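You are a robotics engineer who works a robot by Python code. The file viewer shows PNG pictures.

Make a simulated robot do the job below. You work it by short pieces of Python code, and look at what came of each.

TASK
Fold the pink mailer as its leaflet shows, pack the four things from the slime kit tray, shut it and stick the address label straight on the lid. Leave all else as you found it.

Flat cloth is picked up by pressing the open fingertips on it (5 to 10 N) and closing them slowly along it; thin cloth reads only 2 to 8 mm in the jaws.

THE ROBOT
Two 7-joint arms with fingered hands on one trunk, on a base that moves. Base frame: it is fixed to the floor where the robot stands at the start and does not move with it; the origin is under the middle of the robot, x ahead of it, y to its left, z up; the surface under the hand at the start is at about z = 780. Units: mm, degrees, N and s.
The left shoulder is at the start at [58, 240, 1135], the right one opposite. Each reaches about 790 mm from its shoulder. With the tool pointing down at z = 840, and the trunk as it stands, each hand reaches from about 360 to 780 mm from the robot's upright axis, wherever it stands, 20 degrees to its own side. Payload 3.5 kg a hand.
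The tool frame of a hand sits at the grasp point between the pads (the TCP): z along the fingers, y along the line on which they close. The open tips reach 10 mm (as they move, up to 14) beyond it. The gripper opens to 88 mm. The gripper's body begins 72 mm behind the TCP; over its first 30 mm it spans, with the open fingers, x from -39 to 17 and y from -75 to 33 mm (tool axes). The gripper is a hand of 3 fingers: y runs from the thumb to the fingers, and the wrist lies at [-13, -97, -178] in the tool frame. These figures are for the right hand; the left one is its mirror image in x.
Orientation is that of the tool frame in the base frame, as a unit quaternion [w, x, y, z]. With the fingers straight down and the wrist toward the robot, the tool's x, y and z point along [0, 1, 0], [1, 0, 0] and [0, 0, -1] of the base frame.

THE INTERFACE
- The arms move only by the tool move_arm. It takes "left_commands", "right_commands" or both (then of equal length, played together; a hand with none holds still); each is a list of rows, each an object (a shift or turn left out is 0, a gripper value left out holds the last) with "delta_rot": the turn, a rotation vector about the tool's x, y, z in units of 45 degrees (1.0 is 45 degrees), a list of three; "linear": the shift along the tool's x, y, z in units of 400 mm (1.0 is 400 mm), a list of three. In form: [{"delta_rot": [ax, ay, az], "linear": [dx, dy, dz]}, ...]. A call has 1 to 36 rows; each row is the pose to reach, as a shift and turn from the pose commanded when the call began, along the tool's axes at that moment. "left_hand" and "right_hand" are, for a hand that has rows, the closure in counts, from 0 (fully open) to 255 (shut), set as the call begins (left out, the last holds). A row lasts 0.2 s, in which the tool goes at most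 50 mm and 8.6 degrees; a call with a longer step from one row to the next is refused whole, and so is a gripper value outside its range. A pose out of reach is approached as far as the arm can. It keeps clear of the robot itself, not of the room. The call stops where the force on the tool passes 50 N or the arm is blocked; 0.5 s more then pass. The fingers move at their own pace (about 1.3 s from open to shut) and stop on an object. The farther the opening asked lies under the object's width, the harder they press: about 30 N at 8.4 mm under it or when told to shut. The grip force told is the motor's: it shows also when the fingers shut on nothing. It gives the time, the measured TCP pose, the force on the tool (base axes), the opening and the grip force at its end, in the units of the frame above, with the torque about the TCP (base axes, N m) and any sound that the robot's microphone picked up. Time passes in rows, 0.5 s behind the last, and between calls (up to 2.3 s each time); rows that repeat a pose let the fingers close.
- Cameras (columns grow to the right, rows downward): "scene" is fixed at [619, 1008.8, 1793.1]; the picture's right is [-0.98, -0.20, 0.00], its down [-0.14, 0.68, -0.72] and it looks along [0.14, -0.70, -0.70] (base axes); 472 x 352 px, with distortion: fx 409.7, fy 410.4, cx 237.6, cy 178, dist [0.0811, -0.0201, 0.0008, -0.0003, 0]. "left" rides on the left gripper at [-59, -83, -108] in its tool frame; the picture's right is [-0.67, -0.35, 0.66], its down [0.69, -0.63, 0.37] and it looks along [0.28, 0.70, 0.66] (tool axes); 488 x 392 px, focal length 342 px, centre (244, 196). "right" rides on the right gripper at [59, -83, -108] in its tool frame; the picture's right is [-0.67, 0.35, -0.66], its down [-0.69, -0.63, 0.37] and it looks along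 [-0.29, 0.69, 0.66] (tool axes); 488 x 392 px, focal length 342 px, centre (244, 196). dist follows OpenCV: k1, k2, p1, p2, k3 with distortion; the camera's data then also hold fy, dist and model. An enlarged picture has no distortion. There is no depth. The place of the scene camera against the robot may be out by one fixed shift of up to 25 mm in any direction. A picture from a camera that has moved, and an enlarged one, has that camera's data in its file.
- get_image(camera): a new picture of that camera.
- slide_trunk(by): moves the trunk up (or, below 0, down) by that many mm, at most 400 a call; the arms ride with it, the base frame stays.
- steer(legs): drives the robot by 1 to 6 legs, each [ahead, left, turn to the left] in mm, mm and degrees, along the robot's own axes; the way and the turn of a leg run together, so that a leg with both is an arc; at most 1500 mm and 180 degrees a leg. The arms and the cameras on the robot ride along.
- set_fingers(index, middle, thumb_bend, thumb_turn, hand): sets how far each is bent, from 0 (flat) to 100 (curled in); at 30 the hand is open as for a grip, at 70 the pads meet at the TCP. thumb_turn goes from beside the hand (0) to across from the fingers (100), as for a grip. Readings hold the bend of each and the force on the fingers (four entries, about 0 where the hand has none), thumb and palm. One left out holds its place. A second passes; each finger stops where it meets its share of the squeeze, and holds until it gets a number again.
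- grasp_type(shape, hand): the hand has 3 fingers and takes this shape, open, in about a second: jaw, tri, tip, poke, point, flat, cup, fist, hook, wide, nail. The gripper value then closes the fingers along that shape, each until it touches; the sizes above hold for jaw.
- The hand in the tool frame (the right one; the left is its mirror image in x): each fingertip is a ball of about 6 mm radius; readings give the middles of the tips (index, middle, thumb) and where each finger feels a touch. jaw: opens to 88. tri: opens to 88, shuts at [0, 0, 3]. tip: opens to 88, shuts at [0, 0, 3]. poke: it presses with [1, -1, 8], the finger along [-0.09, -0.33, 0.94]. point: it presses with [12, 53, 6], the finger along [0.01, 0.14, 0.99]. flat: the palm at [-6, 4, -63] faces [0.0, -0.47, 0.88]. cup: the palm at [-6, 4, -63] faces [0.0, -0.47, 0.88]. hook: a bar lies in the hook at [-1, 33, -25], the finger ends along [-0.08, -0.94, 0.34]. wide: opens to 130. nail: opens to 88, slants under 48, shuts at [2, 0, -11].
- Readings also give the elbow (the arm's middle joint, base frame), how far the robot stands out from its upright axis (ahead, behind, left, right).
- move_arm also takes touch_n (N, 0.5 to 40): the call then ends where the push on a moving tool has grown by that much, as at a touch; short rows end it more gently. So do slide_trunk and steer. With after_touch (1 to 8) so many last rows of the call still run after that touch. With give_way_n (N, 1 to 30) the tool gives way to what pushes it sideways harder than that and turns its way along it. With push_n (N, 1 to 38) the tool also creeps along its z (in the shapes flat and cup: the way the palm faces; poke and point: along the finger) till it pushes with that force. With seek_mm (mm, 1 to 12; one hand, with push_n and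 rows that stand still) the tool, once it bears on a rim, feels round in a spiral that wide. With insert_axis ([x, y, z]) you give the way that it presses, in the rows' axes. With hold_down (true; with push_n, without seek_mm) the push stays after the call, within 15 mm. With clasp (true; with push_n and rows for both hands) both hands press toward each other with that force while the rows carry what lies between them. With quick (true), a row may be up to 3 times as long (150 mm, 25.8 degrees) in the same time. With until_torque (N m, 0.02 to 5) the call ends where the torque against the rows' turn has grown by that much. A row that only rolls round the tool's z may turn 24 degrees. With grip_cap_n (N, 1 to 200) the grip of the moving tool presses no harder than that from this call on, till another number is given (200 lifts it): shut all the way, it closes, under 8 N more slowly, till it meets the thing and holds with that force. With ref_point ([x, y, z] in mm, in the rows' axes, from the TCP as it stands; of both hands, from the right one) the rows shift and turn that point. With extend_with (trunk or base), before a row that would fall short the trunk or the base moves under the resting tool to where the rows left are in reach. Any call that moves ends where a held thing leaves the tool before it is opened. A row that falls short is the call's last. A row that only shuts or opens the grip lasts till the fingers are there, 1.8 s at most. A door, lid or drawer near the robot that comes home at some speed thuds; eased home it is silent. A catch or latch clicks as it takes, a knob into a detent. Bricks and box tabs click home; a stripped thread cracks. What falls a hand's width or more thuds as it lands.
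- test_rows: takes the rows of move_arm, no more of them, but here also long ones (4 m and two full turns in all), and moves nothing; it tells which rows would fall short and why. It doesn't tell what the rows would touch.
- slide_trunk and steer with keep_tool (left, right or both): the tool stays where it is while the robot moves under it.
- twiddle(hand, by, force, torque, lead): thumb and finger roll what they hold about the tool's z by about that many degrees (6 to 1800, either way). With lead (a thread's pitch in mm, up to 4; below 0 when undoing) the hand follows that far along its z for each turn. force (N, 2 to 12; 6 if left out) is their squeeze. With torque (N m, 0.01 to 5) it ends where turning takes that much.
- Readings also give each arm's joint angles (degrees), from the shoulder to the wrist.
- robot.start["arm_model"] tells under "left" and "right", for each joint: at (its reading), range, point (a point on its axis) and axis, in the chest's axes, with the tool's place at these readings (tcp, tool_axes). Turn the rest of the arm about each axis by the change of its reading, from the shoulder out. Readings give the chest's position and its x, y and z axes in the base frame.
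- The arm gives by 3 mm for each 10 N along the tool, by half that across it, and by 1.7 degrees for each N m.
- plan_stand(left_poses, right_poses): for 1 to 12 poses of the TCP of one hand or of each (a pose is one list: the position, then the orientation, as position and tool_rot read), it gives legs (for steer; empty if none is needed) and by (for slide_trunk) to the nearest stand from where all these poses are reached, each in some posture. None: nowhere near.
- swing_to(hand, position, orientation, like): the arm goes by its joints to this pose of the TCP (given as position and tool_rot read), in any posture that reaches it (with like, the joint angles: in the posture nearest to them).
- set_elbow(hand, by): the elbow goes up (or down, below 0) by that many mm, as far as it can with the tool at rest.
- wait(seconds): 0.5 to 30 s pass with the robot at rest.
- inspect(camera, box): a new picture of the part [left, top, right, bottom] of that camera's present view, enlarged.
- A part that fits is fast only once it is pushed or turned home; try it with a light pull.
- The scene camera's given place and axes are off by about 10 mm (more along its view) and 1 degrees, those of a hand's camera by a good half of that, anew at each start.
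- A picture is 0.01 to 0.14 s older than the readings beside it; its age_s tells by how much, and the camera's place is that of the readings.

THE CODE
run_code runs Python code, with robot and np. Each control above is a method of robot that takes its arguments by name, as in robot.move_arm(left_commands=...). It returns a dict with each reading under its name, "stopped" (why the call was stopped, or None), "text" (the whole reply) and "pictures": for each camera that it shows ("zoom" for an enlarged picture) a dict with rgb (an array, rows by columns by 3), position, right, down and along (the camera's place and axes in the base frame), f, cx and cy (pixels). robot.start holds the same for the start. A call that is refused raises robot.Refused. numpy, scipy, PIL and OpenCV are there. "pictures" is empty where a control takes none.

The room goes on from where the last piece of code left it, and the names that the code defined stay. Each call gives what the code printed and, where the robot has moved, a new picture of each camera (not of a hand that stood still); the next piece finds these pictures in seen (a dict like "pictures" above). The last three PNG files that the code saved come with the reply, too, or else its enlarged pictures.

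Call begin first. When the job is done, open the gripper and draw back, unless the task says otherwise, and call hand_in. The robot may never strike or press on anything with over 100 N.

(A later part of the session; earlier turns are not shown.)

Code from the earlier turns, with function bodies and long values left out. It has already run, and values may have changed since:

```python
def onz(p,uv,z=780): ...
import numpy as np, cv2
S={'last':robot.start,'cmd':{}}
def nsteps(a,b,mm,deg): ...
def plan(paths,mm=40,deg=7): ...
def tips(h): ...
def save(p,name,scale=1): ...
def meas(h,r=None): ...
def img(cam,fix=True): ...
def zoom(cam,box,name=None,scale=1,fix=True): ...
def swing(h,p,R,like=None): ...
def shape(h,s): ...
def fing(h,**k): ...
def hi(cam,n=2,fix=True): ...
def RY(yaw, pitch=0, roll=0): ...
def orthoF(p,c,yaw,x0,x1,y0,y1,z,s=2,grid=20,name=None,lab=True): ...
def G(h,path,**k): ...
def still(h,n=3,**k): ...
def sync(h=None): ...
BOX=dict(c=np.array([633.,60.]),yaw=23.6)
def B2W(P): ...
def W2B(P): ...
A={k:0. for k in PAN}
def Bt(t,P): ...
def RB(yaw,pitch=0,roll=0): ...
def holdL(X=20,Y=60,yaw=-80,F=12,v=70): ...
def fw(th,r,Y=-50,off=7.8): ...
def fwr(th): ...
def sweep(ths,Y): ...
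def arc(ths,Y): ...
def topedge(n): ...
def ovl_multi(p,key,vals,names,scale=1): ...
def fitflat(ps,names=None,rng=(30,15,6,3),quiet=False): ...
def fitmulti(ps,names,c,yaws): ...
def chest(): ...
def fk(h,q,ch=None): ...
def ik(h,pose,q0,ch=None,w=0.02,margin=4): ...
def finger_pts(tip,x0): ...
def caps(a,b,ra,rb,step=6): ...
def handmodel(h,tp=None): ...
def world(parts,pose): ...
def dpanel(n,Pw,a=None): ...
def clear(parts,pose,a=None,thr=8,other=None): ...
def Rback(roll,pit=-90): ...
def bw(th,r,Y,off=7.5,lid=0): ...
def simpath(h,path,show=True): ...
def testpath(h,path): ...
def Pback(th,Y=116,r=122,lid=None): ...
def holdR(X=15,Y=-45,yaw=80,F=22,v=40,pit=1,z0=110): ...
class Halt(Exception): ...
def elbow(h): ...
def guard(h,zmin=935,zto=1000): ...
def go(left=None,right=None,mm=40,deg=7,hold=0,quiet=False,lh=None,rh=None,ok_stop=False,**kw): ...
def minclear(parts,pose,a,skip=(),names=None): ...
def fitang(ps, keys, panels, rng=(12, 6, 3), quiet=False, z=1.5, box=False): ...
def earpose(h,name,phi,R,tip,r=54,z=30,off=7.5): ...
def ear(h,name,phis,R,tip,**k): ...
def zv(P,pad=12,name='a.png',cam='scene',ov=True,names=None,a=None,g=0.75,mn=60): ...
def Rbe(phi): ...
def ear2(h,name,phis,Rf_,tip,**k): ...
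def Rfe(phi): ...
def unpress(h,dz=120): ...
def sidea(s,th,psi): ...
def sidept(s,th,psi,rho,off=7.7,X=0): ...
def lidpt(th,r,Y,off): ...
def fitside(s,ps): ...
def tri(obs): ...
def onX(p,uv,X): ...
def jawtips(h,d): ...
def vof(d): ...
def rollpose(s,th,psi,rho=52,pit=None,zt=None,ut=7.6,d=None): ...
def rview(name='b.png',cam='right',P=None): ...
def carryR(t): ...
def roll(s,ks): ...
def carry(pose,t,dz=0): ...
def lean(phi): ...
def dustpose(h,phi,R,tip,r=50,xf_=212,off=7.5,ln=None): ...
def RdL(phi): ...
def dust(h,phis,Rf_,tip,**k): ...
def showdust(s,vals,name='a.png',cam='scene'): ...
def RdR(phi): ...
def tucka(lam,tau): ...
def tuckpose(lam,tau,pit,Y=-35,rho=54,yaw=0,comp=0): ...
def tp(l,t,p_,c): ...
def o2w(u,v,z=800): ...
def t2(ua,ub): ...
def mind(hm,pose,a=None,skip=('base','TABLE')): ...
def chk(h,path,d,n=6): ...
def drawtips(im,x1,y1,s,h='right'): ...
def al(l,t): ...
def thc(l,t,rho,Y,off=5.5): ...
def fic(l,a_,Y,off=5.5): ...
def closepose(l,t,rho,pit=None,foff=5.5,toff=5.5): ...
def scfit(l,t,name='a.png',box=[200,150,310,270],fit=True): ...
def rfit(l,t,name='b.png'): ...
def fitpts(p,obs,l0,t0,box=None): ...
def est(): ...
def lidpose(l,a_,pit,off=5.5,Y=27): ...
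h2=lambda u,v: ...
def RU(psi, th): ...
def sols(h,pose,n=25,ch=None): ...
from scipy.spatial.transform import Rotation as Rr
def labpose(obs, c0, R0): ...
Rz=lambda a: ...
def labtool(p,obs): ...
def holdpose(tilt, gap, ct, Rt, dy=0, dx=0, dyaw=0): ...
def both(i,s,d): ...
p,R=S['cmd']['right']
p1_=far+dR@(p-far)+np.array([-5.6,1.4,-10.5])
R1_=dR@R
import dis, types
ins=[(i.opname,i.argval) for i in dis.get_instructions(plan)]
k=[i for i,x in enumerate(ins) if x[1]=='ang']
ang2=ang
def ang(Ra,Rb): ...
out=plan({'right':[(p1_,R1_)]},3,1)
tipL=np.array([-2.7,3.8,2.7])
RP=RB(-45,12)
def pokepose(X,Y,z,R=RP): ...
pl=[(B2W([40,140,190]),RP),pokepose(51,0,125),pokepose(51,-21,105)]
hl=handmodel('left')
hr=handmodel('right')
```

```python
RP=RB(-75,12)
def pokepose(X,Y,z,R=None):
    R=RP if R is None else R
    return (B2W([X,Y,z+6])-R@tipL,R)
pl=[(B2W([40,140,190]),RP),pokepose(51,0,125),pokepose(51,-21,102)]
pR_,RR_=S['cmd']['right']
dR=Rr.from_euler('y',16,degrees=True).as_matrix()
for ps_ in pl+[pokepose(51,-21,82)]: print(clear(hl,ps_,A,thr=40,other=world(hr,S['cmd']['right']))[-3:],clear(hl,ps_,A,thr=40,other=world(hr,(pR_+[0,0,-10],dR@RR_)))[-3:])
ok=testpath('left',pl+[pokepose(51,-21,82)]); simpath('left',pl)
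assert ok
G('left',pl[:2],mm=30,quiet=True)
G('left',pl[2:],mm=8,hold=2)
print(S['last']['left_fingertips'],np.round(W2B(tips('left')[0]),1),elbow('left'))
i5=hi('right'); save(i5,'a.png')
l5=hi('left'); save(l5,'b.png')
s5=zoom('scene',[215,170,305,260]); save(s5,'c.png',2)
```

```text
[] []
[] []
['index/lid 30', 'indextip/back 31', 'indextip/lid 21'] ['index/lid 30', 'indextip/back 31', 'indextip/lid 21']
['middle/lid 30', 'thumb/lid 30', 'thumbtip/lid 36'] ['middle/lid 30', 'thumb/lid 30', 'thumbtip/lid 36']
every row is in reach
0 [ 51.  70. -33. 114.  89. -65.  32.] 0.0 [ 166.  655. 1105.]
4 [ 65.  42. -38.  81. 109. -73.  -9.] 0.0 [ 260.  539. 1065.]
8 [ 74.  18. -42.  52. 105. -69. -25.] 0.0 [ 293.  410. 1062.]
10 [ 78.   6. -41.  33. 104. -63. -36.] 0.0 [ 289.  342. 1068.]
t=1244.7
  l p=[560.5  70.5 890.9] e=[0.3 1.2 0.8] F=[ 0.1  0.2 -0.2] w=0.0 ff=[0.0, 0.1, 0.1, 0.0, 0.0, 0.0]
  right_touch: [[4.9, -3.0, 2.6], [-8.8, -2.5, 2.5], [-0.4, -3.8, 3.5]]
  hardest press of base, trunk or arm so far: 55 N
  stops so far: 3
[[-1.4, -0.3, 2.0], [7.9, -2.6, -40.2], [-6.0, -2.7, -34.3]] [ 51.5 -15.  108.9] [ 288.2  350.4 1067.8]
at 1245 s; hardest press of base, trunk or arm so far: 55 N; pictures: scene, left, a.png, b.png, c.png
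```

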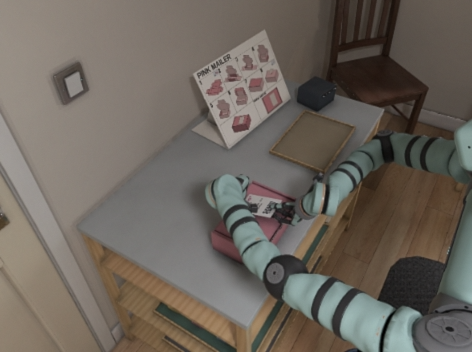

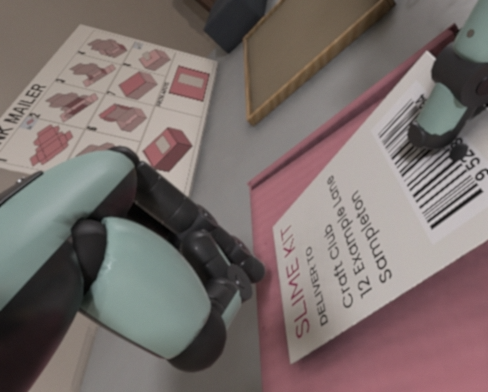

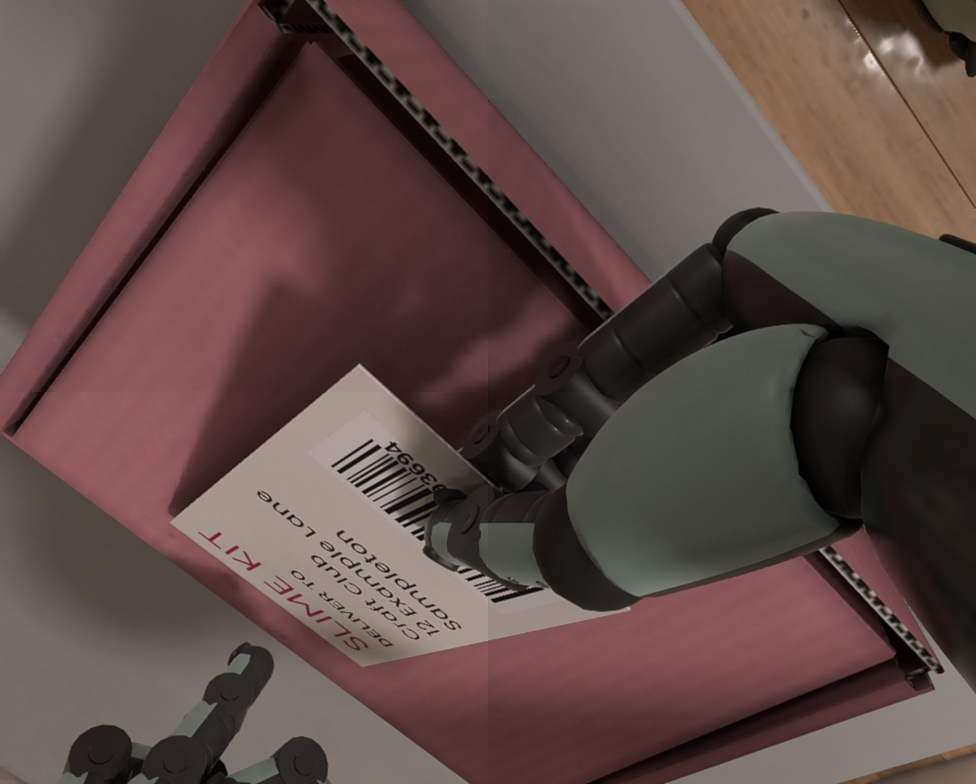

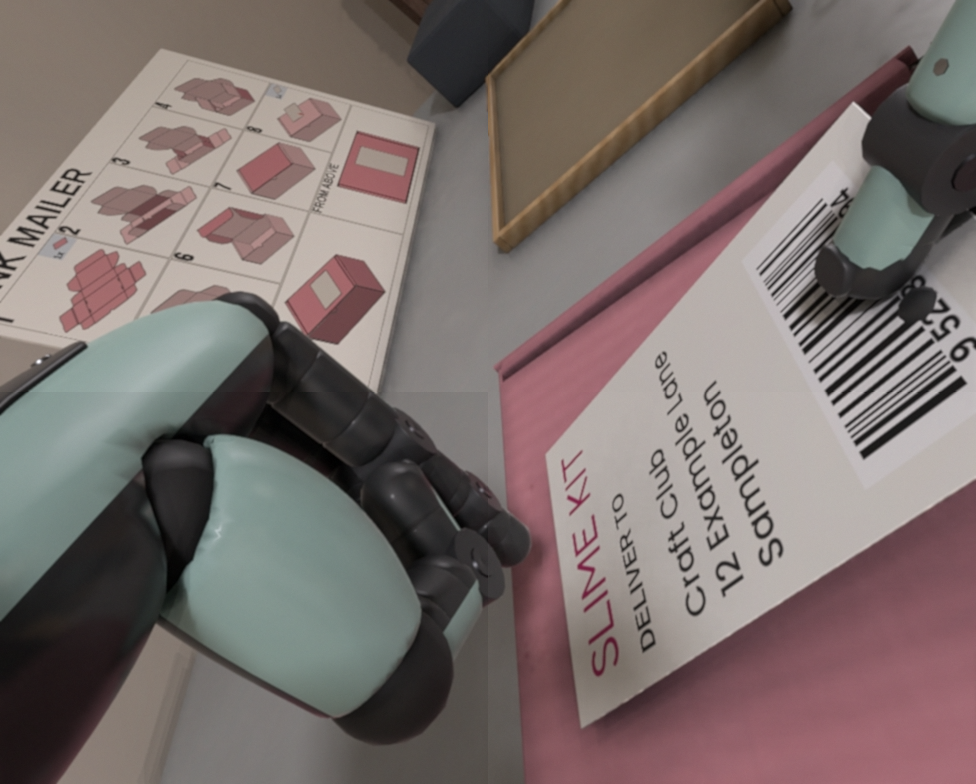

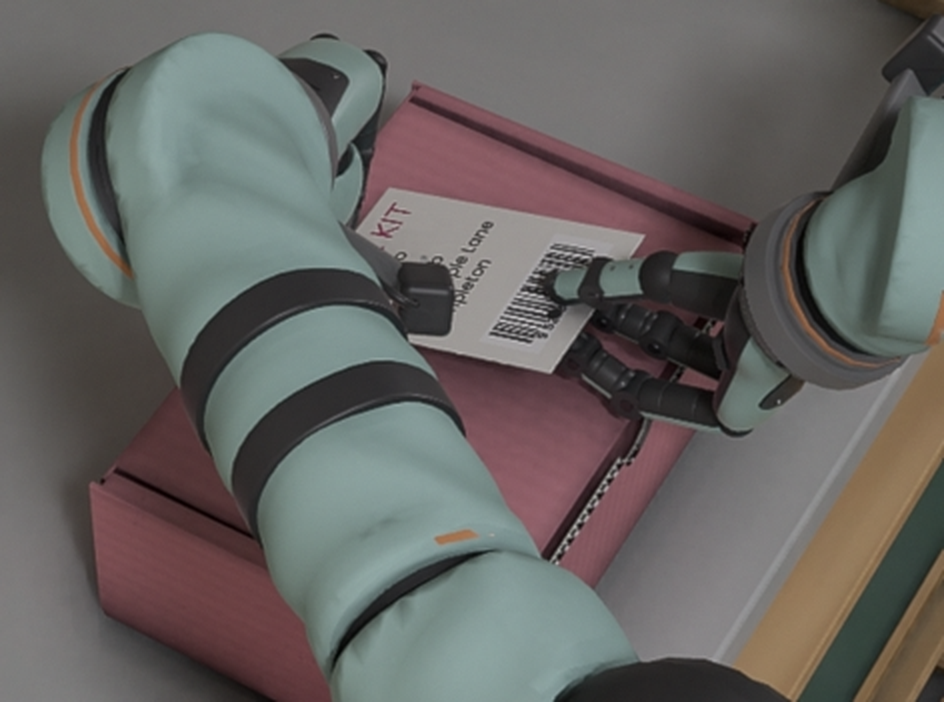

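```python
o={}
for n,(a_,b_) in {'BR':((170,521),(546,455)),'BL':((362,666),(583,727)),'FR':((360,364),(853,102)),'lidBR':((12,435),(503,378)),'tip':((254,662),(509,543))}.items():
    P,e=tri([(i5,np.array(a_,float)),(l5,np.array(b_,float))]); o[n]=W2B(P); print(n,np.round(o[n],1),e)
print(ang2(o['BR'],o['BL'])-90,ang2(o['FR'],o['BR']))
# lid's back edge in each camera, on the plane of the lid corner
print([np.round(W2B(onz(l5,uv,780+o['lidBR'][2])),1) for uv in ((503,400),(526,780))])
print([np.round(W2B(onz(i5,uv,780+o['lidBR'][2])),1) for uv in ((12,440),(470,782))])
```

```text
BR [ 56.6 -58.4  83. ] [0.6, 0.6]
BL [56.1 18.7 82.4] [0.4, 0.4]
FR [-54.6 -58.3 117.1] [0.7, 0.7]
lidBR [  74.6 -108.5   79.3] [0.9, 0.9]
tip [ 52.4 -15.5 106.3] [0.7, 0.7]
0.37554143881560265 -0.04746947412617972
[array([ 76.4, -98.8,  79.3]), array([77.1, 23.6, 79.3])]
[array([  75. , -107.4,   79.3]), array([74.1, 86.5, 79.3])]
at 1245 s; hardest press of base, trunk or arm so far: 55 N; pictures: none, as the robot has not moved
```

```python
p,R=S['cmd']['right']
G('right',[(p+[0,-0.7,-4],R)],mm=1.5,touch_n=3)
p,R=S['cmd']['left']
G('left',[(p+[-4,-4.5,-8],R)],mm=3,quiet=True,touch_n=2)
for dz in (-14,-16,-17,-18,-19,-20,-21,-22,-23):
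    G('left',[(p+[-4,-4.5,dz],R)],mm=2,quiet=True)
    ff=S['last']['left_finger forces']; print(dz,ff,S['last']['right_finger forces'],np.round(W2B(tips('left')[0]),1))
    if ff[0]>1.0: break
save(img('left'),'a.png',2); save(img('right'),'b.png',2)
```

```text
t=1246.2
  r p=[462.9  65.3 887. ] e=[ 0.   1.  -0.1] F=[ 0.2 -0.8  0. ] w=0.0 ff=[3.4, 1.8, 0.1, 0.0, 5.2, 0.1]
  right_touch: [[4.8, -2.9, 2.4], [-9.0, -3.4, 3.3], [0.4, -3.6, 3.0]]
  hardest press of base, trunk or arm so far: 55 N
  stops so far: 3
-14 [0.0, 0.1, 0.1, 0.0, 0.1, 0.1] [3.5, 1.8, 0.0, 0.0, 5.2, 0.0] [ 47.5 -20.6  95. ]
-16 [0.1, 0.0, 0.0, 0.1, 0.0, 0.0] [3.5, 1.8, 0.0, 0.1, 5.2, 0.0] [ 46.6 -20.2  92.6]
-17 [0.0, 0.0, 0.0, 0.1, 0.0, 0.0] [3.4, 1.9, 0.0, 0.0, 5.3, 0.0] [ 47.7 -20.5  91. ]
-18 [0.1, 0.0, 0.1, 0.1, 0.1, 0.0] [3.4, 1.8, 0.1, 0.0, 5.1, 0.0] [ 47.  -21.   90.8]
-19 [0.9, 0.1, 0.0, 0.1, 0.0, 0.0] [3.7, 1.7, 0.0, 0.1, 5.2, 0.0] [ 46.8 -21.5  89.5]
-20 [3.6, 0.0, 0.0, 0.0, 0.0, 0.1] [3.9, 1.8, 0.0, 0.0, 5.2, 0.1] [ 44.8 -20.8  89.8]
at 1252 s; hardest press of base, trunk or arm so far: 55 N; pictures: scene, right, left, a.png, b.png
```

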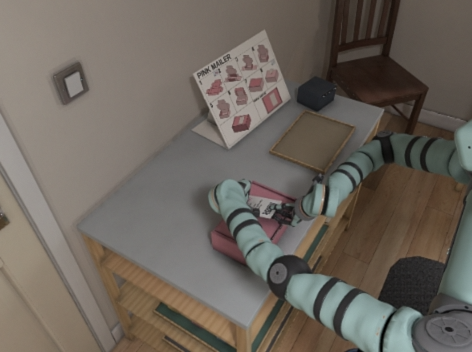

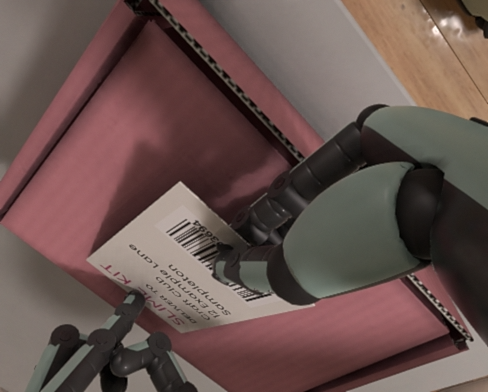

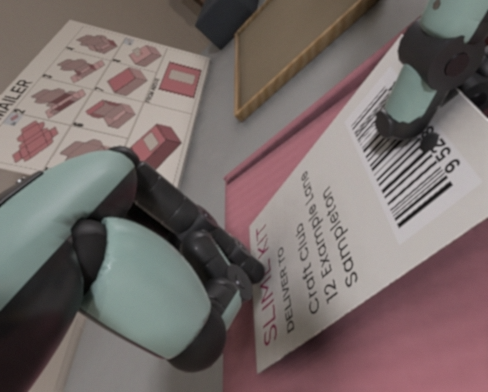

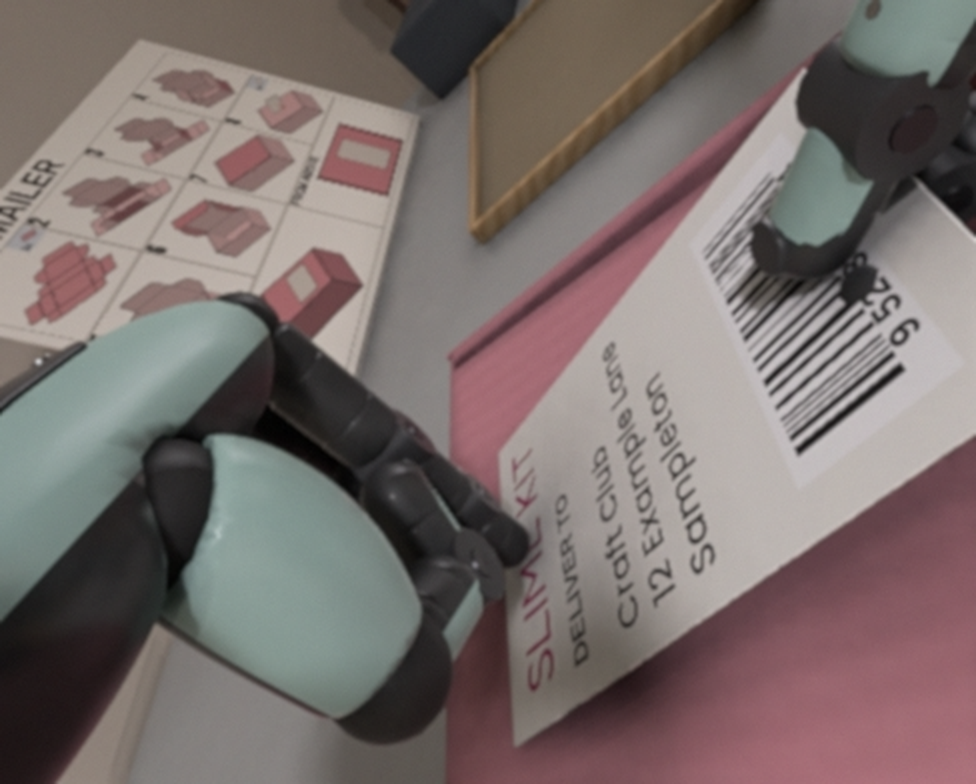

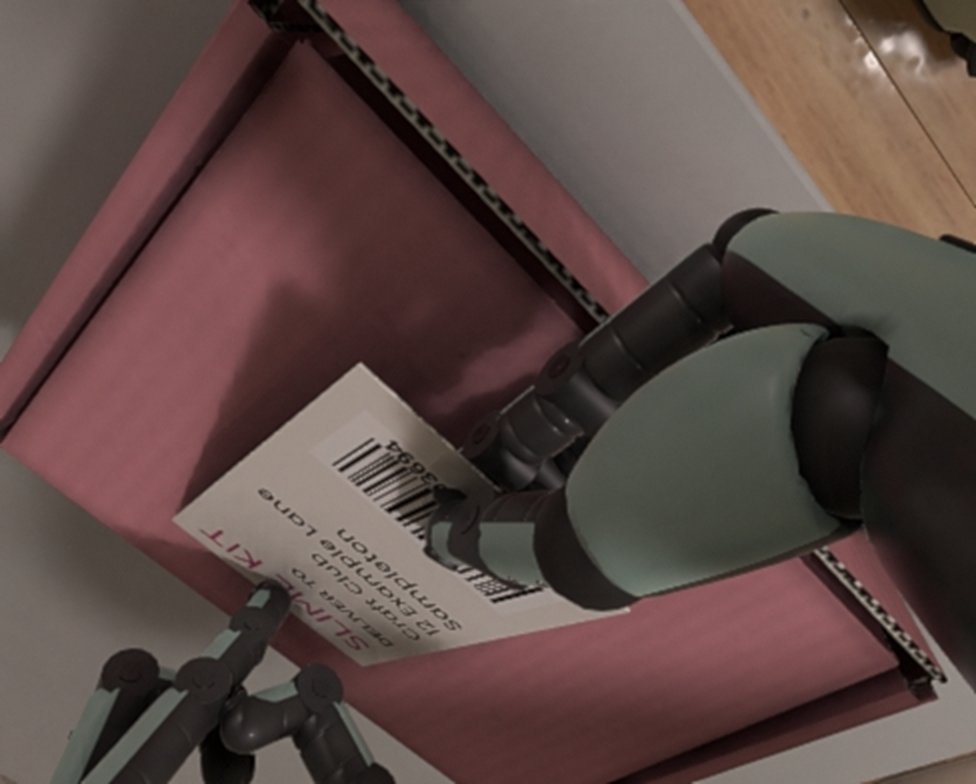

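```python
still('left',4,push_n=3.5,hold_down=True)
print(S['last']['right_bend'])
fing('right',thumb_bend=45)
print(S['last']['right_finger forces'],S['last']['left_finger forces'],S['last']['right_fingertips'],S['last']['right_bend'])
T=tips('right'); print(np.round([W2B(x) for x in T],1))
p,R=S['cmd']['right']; piv=(T[0]+T[1])/2
hr=handmodel('right')
cand=[]
for a_,dz in ((5,-4),(10,-8),(15,-11),(20,-13)):
    dR=Rz(BOX['yaw'])@Rr.from_euler('y',a_,degrees=True).as_matrix()@Rz(-BOX['yaw'])
    ps_=(piv+dR@(p-piv)+[-1.5*a_/10,0,dz],dR@R); cand.append(ps_)
    print(a_,clear(hr,ps_,A,thr=12,other=world(handmodel('left'),meas('left'))))
print(testpath('right',cand))
save(img('left'),'a.png',2)
```

```text
[left off target by 2.0 mm 0.2 deg]
t=1253.1
  l p=[556.4  65.9 871.8] e=[0. 0. 0.] F=[0.3 0.  3.3] w=0.0 ff=[3.7, 0.0, 0.0, 0.0, 0.0, 0.0]
  left_still pressing with: 3.5
  left_touch: [[-3.0, 3.6, 8.9], None, None]
  right_touch: [[5.2, -3.1, 2.3], [-8.9, -3.4, 2.9], [-0.6, -3.5, 3.1]]
  hardest press of base, trunk or arm so far: 55 N
  stops so far: 3
[70.0, 71.0, 70.0, 100.0]
[0.3, 0.1, 0.0, 0.1, 0.1, 0.0] [2.7, 0.1, 0.0, 0.0, 0.0, 0.1] [[5.1, -2.1, 1.4], [-8.5, 1.6, 1.9], [-1.5, -23.7, 4.1]] [71.0, 72.0, 70.0, 100.0]
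[[-43.3 -23.9 108.8]
 [-43.3 -10.4 104.9]
 [-34.5 -17.3 128.8]]
5 ['middle/front 6', 'middle/lid 8', 'middle/tuck 9']
10 ['middle/front 5', 'middle/lid 7', 'middle/tuck 8', 'middletip/lid 12']
15 ['index/lid 12', 'middle/front 6', 'middle/lid 5', 'middle/tuck 8', 'middletip/lid 9']
20 ['index/lid 11', 'indextip/lid 10', 'middle/front 7', 'middle/lid 5', 'middle/tuck 8', 'middletip/lid 7']
every row is in reach
True
at 1254 s; hardest press of base, trunk or arm so far: 55 N; pictures: scene, right, a.png
```

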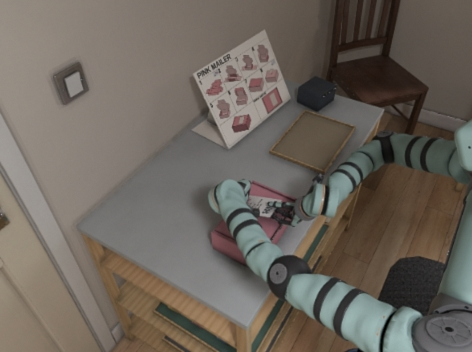

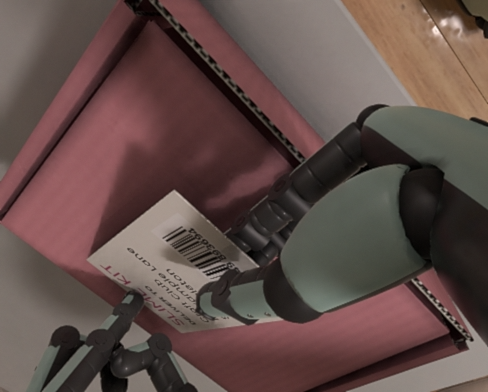

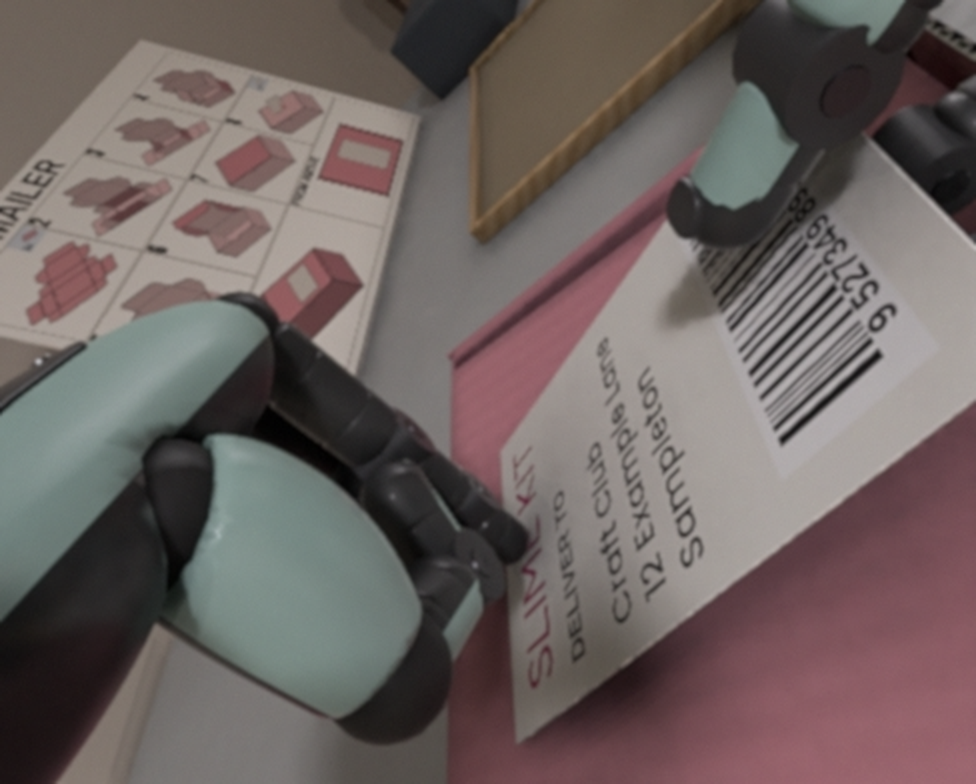

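```python
for ps_ in cand:
    G('right',[ps_],mm=1.2,deg=1.3,quiet=True,touch_n=4)
    r=S['last']; print(r['right_finger forces'],r['left_finger forces'],r.get('left_still pressing with'),np.round(W2B(tips('right')[0]),1),np.round(W2B(tips('left')[0]),1))
    if max(r['right_finger forces'])>2: break
l6=hi('left'); i6=hi('right'); save(l6,'a.png'); save(i6,'b.png')
```

```text
[0.4, 0.0, 0.0, 0.0, 0.1, 0.1] [4.4, 0.1, 0.0, 0.0, 0.0, 0.0] 3.5 [-43.2 -23.3 106.1] [ 47.3 -21.1  88.7]
[0.2, 1.1, 0.0, 0.1, 0.1, 0.1] [2.6, 0.0, 0.0, 0.1, 0.0, 0.0] 3.5 [-43.9 -24.1 101.2] [ 48.4 -20.2  87.9]
[0.2, 0.4, 0.1, 0.1, 0.0, 0.0] [3.3, 0.0, 0.1, 0.0, 0.0, 0.0] 3.5 [-45.8 -25.5  94.7] [ 47.3 -20.1  87.4]
[0.3, 0.1, 0.0, 0.0, 0.0, 0.1] [2.9, 0.0, 0.1, 0.0, 0.0, 0.0] 3.5 [-44.  -24.8  92.5] [ 49.2 -23.3  87.2]
at 1260 s; hardest press of base, trunk or arm so far: 55 N; pictures: scene, right, a.png, b.png
```

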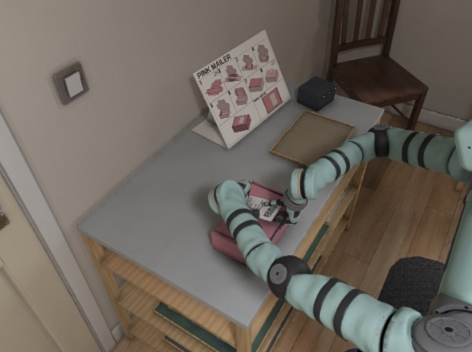

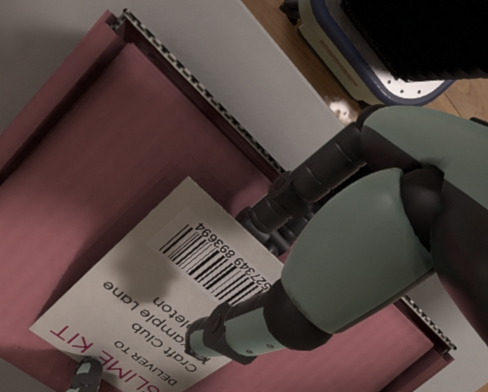

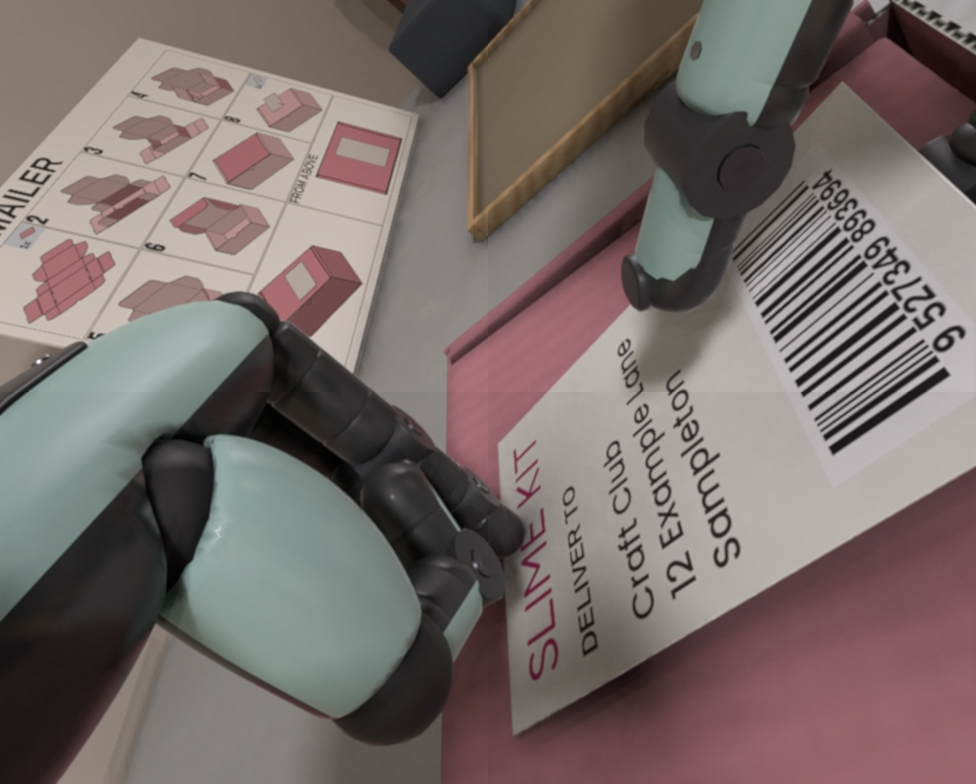

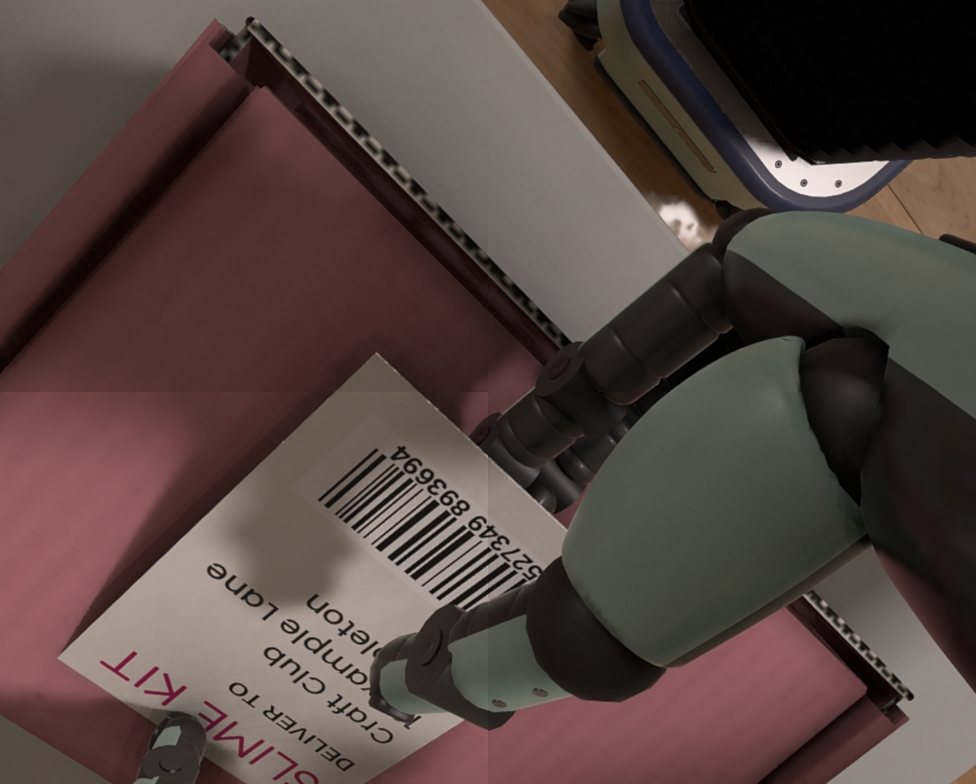

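```python
o={}
for n,(a_,b_) in {'BR':((58,659),(498,443)),'FR':((377,352),(843,82)),'lidFR':((260,87),(887,38))}.items():
    P,e=tri([(i6,np.array(a_,float)),(l6,np.array(b_,float))]); o[n]=W2B(P); print(n,np.round(o[n],1),e)
print(ang2(o['FR'],o['BR']), np.round(W2B(onz(l6,(515,735),780+o['BR'][2])),1), np.round(W2B(onz(l6,(448,362),780+o['BR'][2]+.5)),1))
assert abs(ang2(o['FR'],o['BR']))<1.5
p,R=S['cmd']['right']
for dx,dz in ((-6,-2),(-11,-3),(-15,-3),(-19,-3),(-24,-2),(-30,2)):
    G('right',[(p+[dx,0,dz],R)],mm=1.0,quiet=True,touch_n=4)
    r=S['last']; print(dx,r['right_finger forces'],r['left_finger forces'],r.get('heard'),np.round(W2B(tips('right')[0]),1),np.round(W2B(tips('left')[0]),1))
    if max(r['right_finger forces'])>2.5: break
l6=hi('left'); i6=hi('right'); save(l6,'a.png'); save(i6,'b.png')
```

```text
BR [ 53.2 -56.8  81.7] [2.0, 2.0]
FR [-58.7 -57.2 105.7] [1.8, 1.8]
lidFR [ -76.  -106.5   76.6] [1.1, 1.1]
0.22842650005806933 [55.6 19.2 81.7] [  77.3 -109.8   82.2]
-6 [0.1, 1.7, 0.1, 0.1, 0.0, 0.1] [3.3, 0.1, 0.0, 0.1, 0.1, 0.1] None [-50.4 -24.7  90.1] [ 49.2 -23.7  86.9]
-11 [0.0, 3.4, 0.0, 0.0, 0.0, 0.0] [2.8, 0.1, 0.0, 0.0, 0.0, 0.1] None [-56.1 -25.   89.9] [ 49.2 -23.4  86.8]
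at 1263 s; hardest press of base, trunk or arm so far: 55 N; pictures: scene, right, a.png, b.png
```

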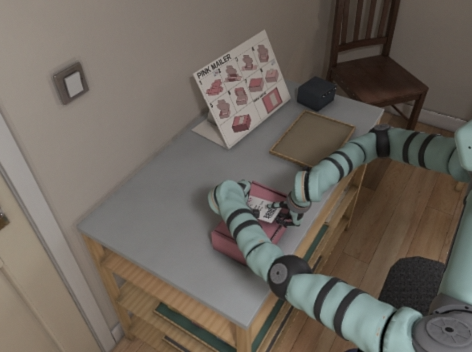

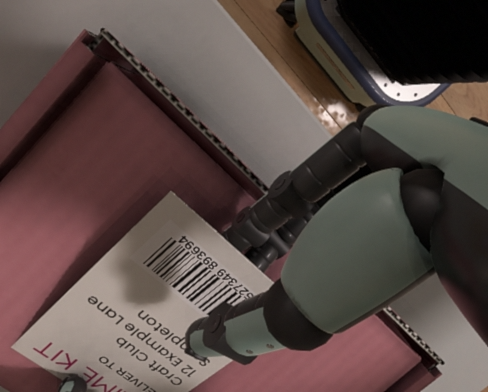

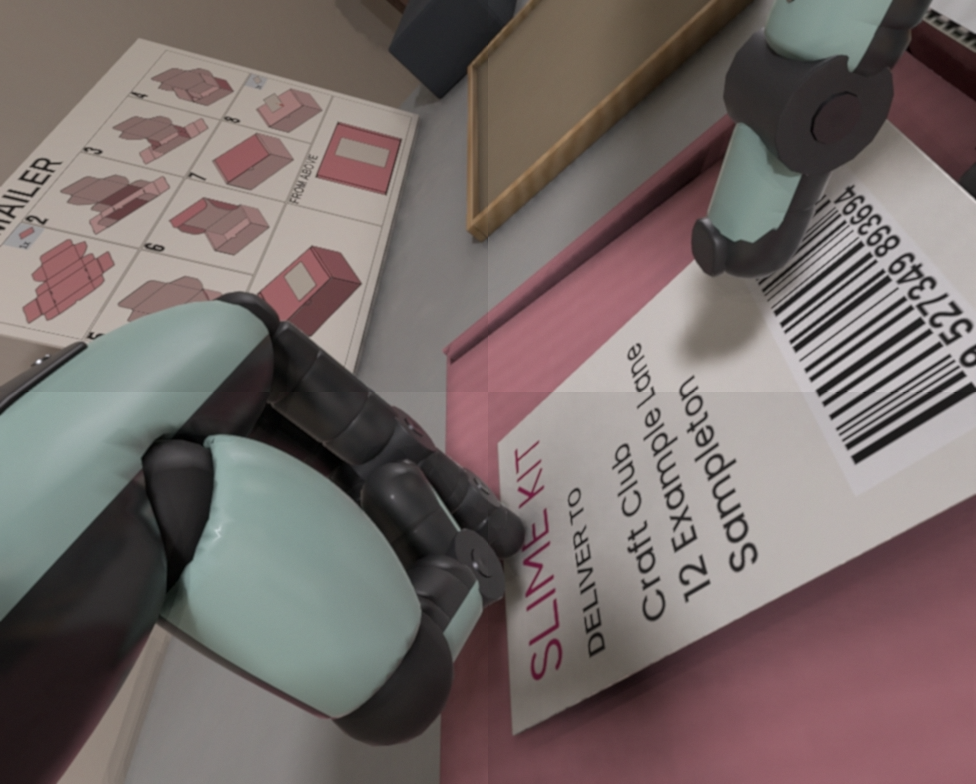

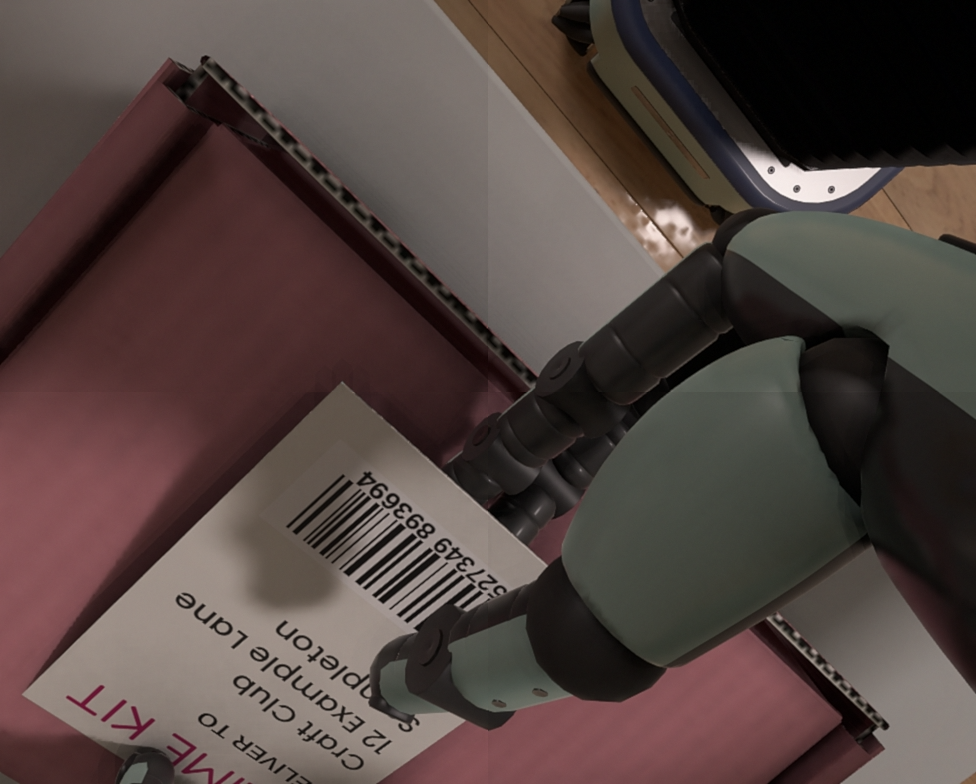

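```python
print(S['last'].get('right_touch'))
for dx,dz in ((-11,1),(-15,1.5),(-19,2),(-23,2.5),(-28,4),(-34,8)):
    G('right',[(p+[dx,0,dz],R)],mm=1.0,quiet=True,touch_n=4)
    r=S['last']; print(dx,r['right_finger forces'],r['left_finger forces'],r.get('heard'),np.round(W2B(tips('right')[0]),1),np.round(W2B(tips('left')[0]),1))
    if max(r['right_finger forces'])>2.5: break
l6=hi('left'); i6=hi('right'); save(l6,'a.png'); save(i6,'b.png')
```

```text
[None, [-8.1, 24.7, -11.4], None]
-11 [0.2, 0.1, 0.0, 0.1, 0.1, 0.0] [3.6, 0.0, 0.0, 0.0, 0.0, 0.0] None [-58.4 -24.5  92.2] [ 49.1 -23.9  86.9]
-15 [0.1, 0.0, 0.0, 0.1, 0.0, 0.0] [3.3, 0.0, 0.0, 0.0, 0.0, 0.0] None [-61.2 -24.1  94.6] [ 49.  -23.8  86.9]
-19 [0.1, 0.2, 0.0, 0.1, 0.1, 0.1] [2.9, 0.0, 0.0, 0.1, 0.0, 0.0] None [-64.4 -24.2  93.8] [ 49.  -23.8  86.8]
-23 [0.0, 0.0, 0.0, 0.0, 0.1, 0.0] [2.9, 0.0, 0.0, 0.0, 0.0, 0.0] None [-66.9 -24.8  95.4] [ 46.6 -21.9  85.3]
-28 [0.0, 0.0, 0.0, 0.0, 0.0, 0.0] [2.8, 0.0, 0.1, 0.0, 0.0, 0.0] None [-74.9 -24.8  97. ] [ 46.5 -21.9  85.3]
-34 [0.0, 0.0, 0.0, 0.0, 0.1, 0.1] [3.4, 0.0, 0.0, 0.0, 0.0, 0.0] None [-78.6 -23.5 100.4] [ 48.5 -23.2  85.4]
at 1271 s; hardest press of base, trunk or arm so far: 55 N; pictures: scene, right, a.png, b.png
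```

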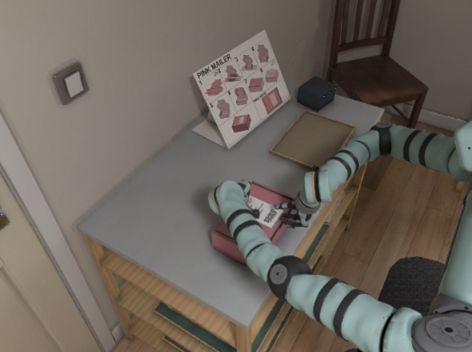

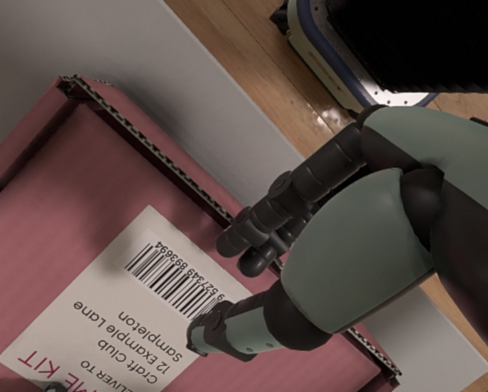

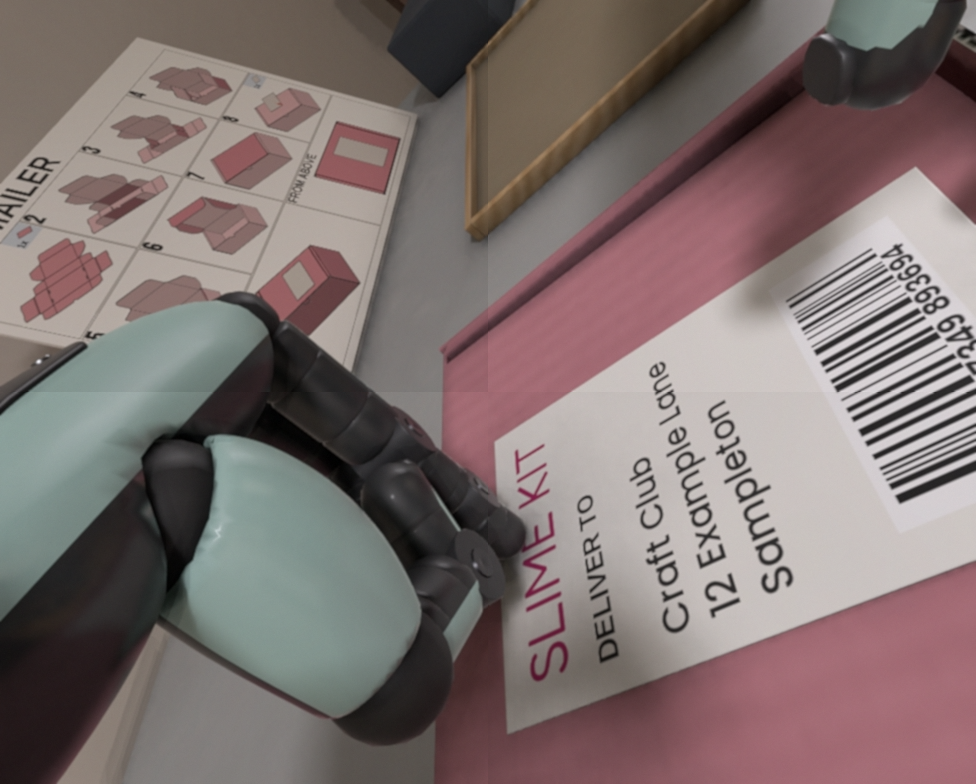

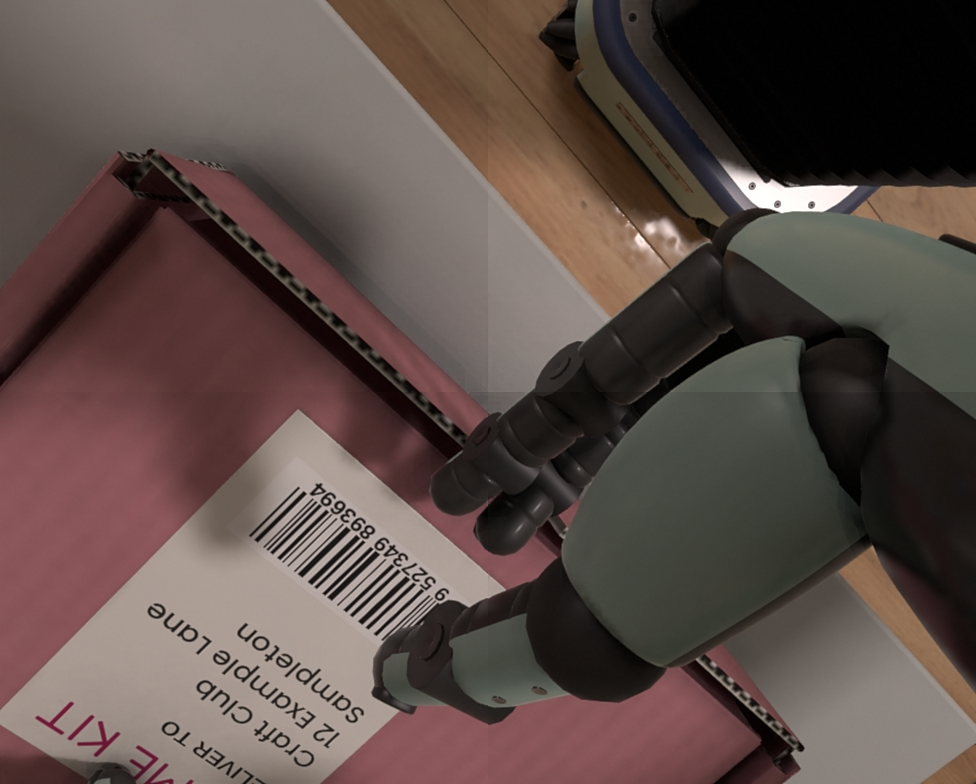

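```python
p,R=S['cmd']['right']
pr=[(p+[-5,-10,40],R),(np.array([450,-170,1000.]),RU(0,15))]
assert testpath('right',pr)
G('right',pr,mm=25,quiet=True)
tg=(np.array([460,-170,1000.]),RY(5,5))
q,e=ik('right',tg,np.array([55,75,-40,125,70,-85,90.])); print(q,e)
qa=np.array(S['last']['right_joint angles'])
for t in np.linspace(0,1,6):
    p_,R_,J=fk('right',qa+(q-qa)*t); print(np.round(p_),np.round(p_+R_@[63,-93,-118]),np.round(J[3]))
swing('right',tg[0],tg[1],like=np.round(q,1).tolist())
print(S['last']['right_joint angles'],S['last']['left_finger forces'])
shape('right','poke')
print(S['last']['right_fingertips'])
pr=[(B2W([-40,-70,170]),RB(5,-8))]
assert testpath('right',pr)
G('right',pr,mm=25,hold=2)
i7=hi('right')
orthoF(i7,BOX['c'],BOX['yaw'],-100,100,-140,140,858.5,s=3.4,name='a.png')
```

```text
every row is in reach
[ 47.4  85.2 -35.1 114.2  82.9 -69.4  61.4] 0.008806885918447594
[ 446. -169. 1003.] [ 356. -231. 1124.] [  99. -360. 1149.]
[ 448. -188. 1001.] [ 329. -243. 1098.] [ 101. -359. 1150.]
[ 446. -198.  995.] [ 306. -225. 1075.] [ 104. -358. 1151.]
[ 444. -195.  990.] [ 300. -186. 1067.] [ 107. -357. 1153.]
[ 448. -184.  991.] [ 317. -144. 1079.] [ 110. -356. 1155.]
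[ 460. -170. 1000.] [ 352. -116. 1109.] [ 113. -355. 1156.]
t=1277.5
  r p=[ 459.5 -169.9  998.8] e=[0. 0. 0.] F=[0.1 0.1 0.5] w=21.9 ff=[0.0, 0.0, 0.0, 0.0, 0.0, 0.0]
  left_still pressing with: 3.5
  left_touch: [[-3.6, 3.8, 9.1], None, None]
  hardest press of base, trunk or arm so far: 55 N
  stops so far: 3
[46.5, 86.0, -34.0, 114.8, 83.6, -69.3, 61.5] [3.2, 0.0, 0.0, 0.0, 0.0, 0.0]
[[1.3, 4.7, 4.3], [-7.3, -3.6, -36.9], [9.9, 0.3, -30.9]]
every row is in reach
t=1281.6
  r p=[470.2  14.6 950.7] e=[1.  0.2 0.3] F=[-0.1  0.   0.1] w=0.1 ff=[0.0, 0.0, 0.1, 0.1, 0.1, 0.1]
  left_still pressing with: 3.5
  left_touch: [[-3.1, 6.0, 8.8], None, None]
  hardest press of base, trunk or arm so far: 55 N
  stops so far: 3
at 1282 s; hardest press of base, trunk or arm so far: 55 N; pictures: scene, right, a.png
```

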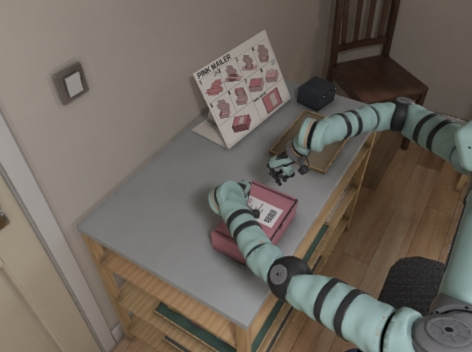

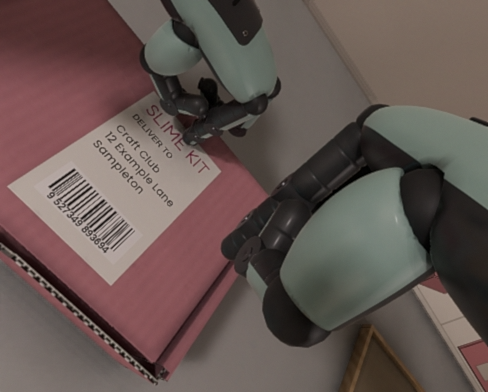

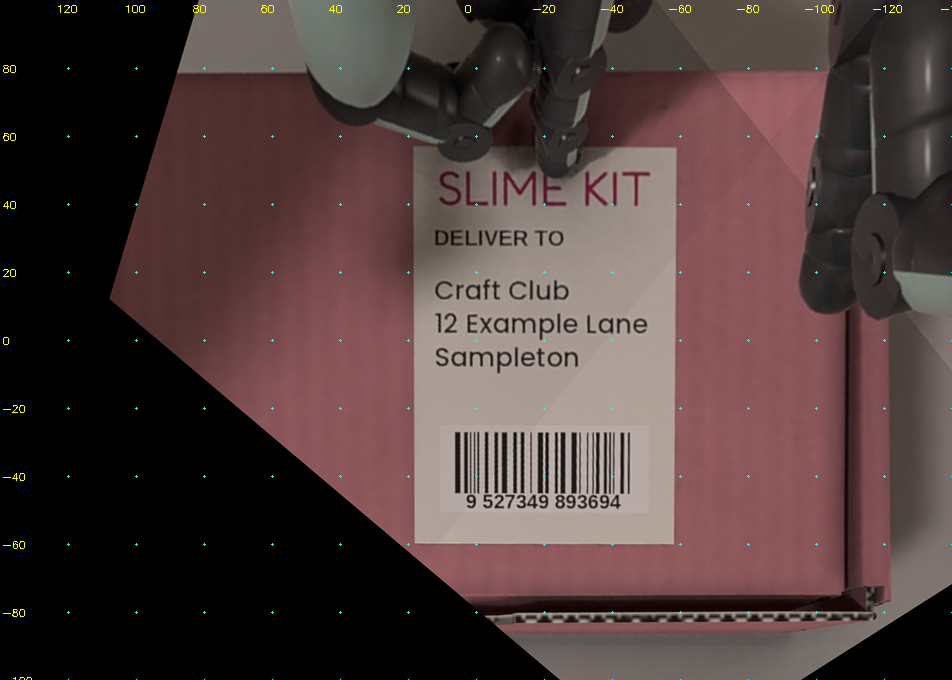

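```python
fd=np.array([-0.09,-0.33,0.94]); fd/=np.linalg.norm(fd)
R0=RB(8,0); v=R0@fd
RPR=Rr.align_vectors([[0,0,-1.]],[v])[0].as_matrix()@R0
tipR=np.array(S['last']['right_fingertips'][0]); print(tipR,RPR@fd)
def lidz(X): return 79.2+(X-55)*0.022
def ppose(X,Y,dz): return (B2W([X,Y,lidz(X)+6.3+dz])-RPR@tipR,RPR)
hr=handmodel('right'); hl=handmodel('left')
print(clear(hr,ppose(-35,-35,0),A,thr=30,other=world(hl,meas('left'))))
pr=[ppose(-35,-35,30),ppose(-35,-35,3)]
assert testpath('right',pr)
def dab(X,Y,F=10,n=7):
    G('right',[ppose(X,Y,8)],mm=25,quiet=True,ok_stop=True)
    G('right',[ppose(X,Y,2)],mm=4,quiet=True,touch_n=6,ok_stop=True)
    still('right',n,push_n=F,quiet=True,ok_stop=True)
    r=S['last']; t=np.round(W2B(tips('right')[0]),1); print((X,Y),r['right_finger forces'][:2],r['right_contact_force'],t,r.get('heard'),r['stopped'])
    sync('right')
    G('right',[ppose(X,Y,8)],mm=5,quiet=True,ok_stop=True)
G('right',pr[:1],mm=20,quiet=True)
dab(-35,-35)
```

```text
[1.8 1.  2.9] [ 0.  0. -1.]
['index/lid 8', 'indextip/lid -2', 'middle/lid 26', 'thumb/front 23', 'thumb/lid 23', 'thumb/tuck 24']
every row is in reach
(-35, -35) [10.7, 0.1] [-0.6, -1.7, 10.1] [-35.8 -35.3  83.5] None None
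at 1287 s; hardest press of base, trunk or arm so far: 55 N; pictures: scene, right
```

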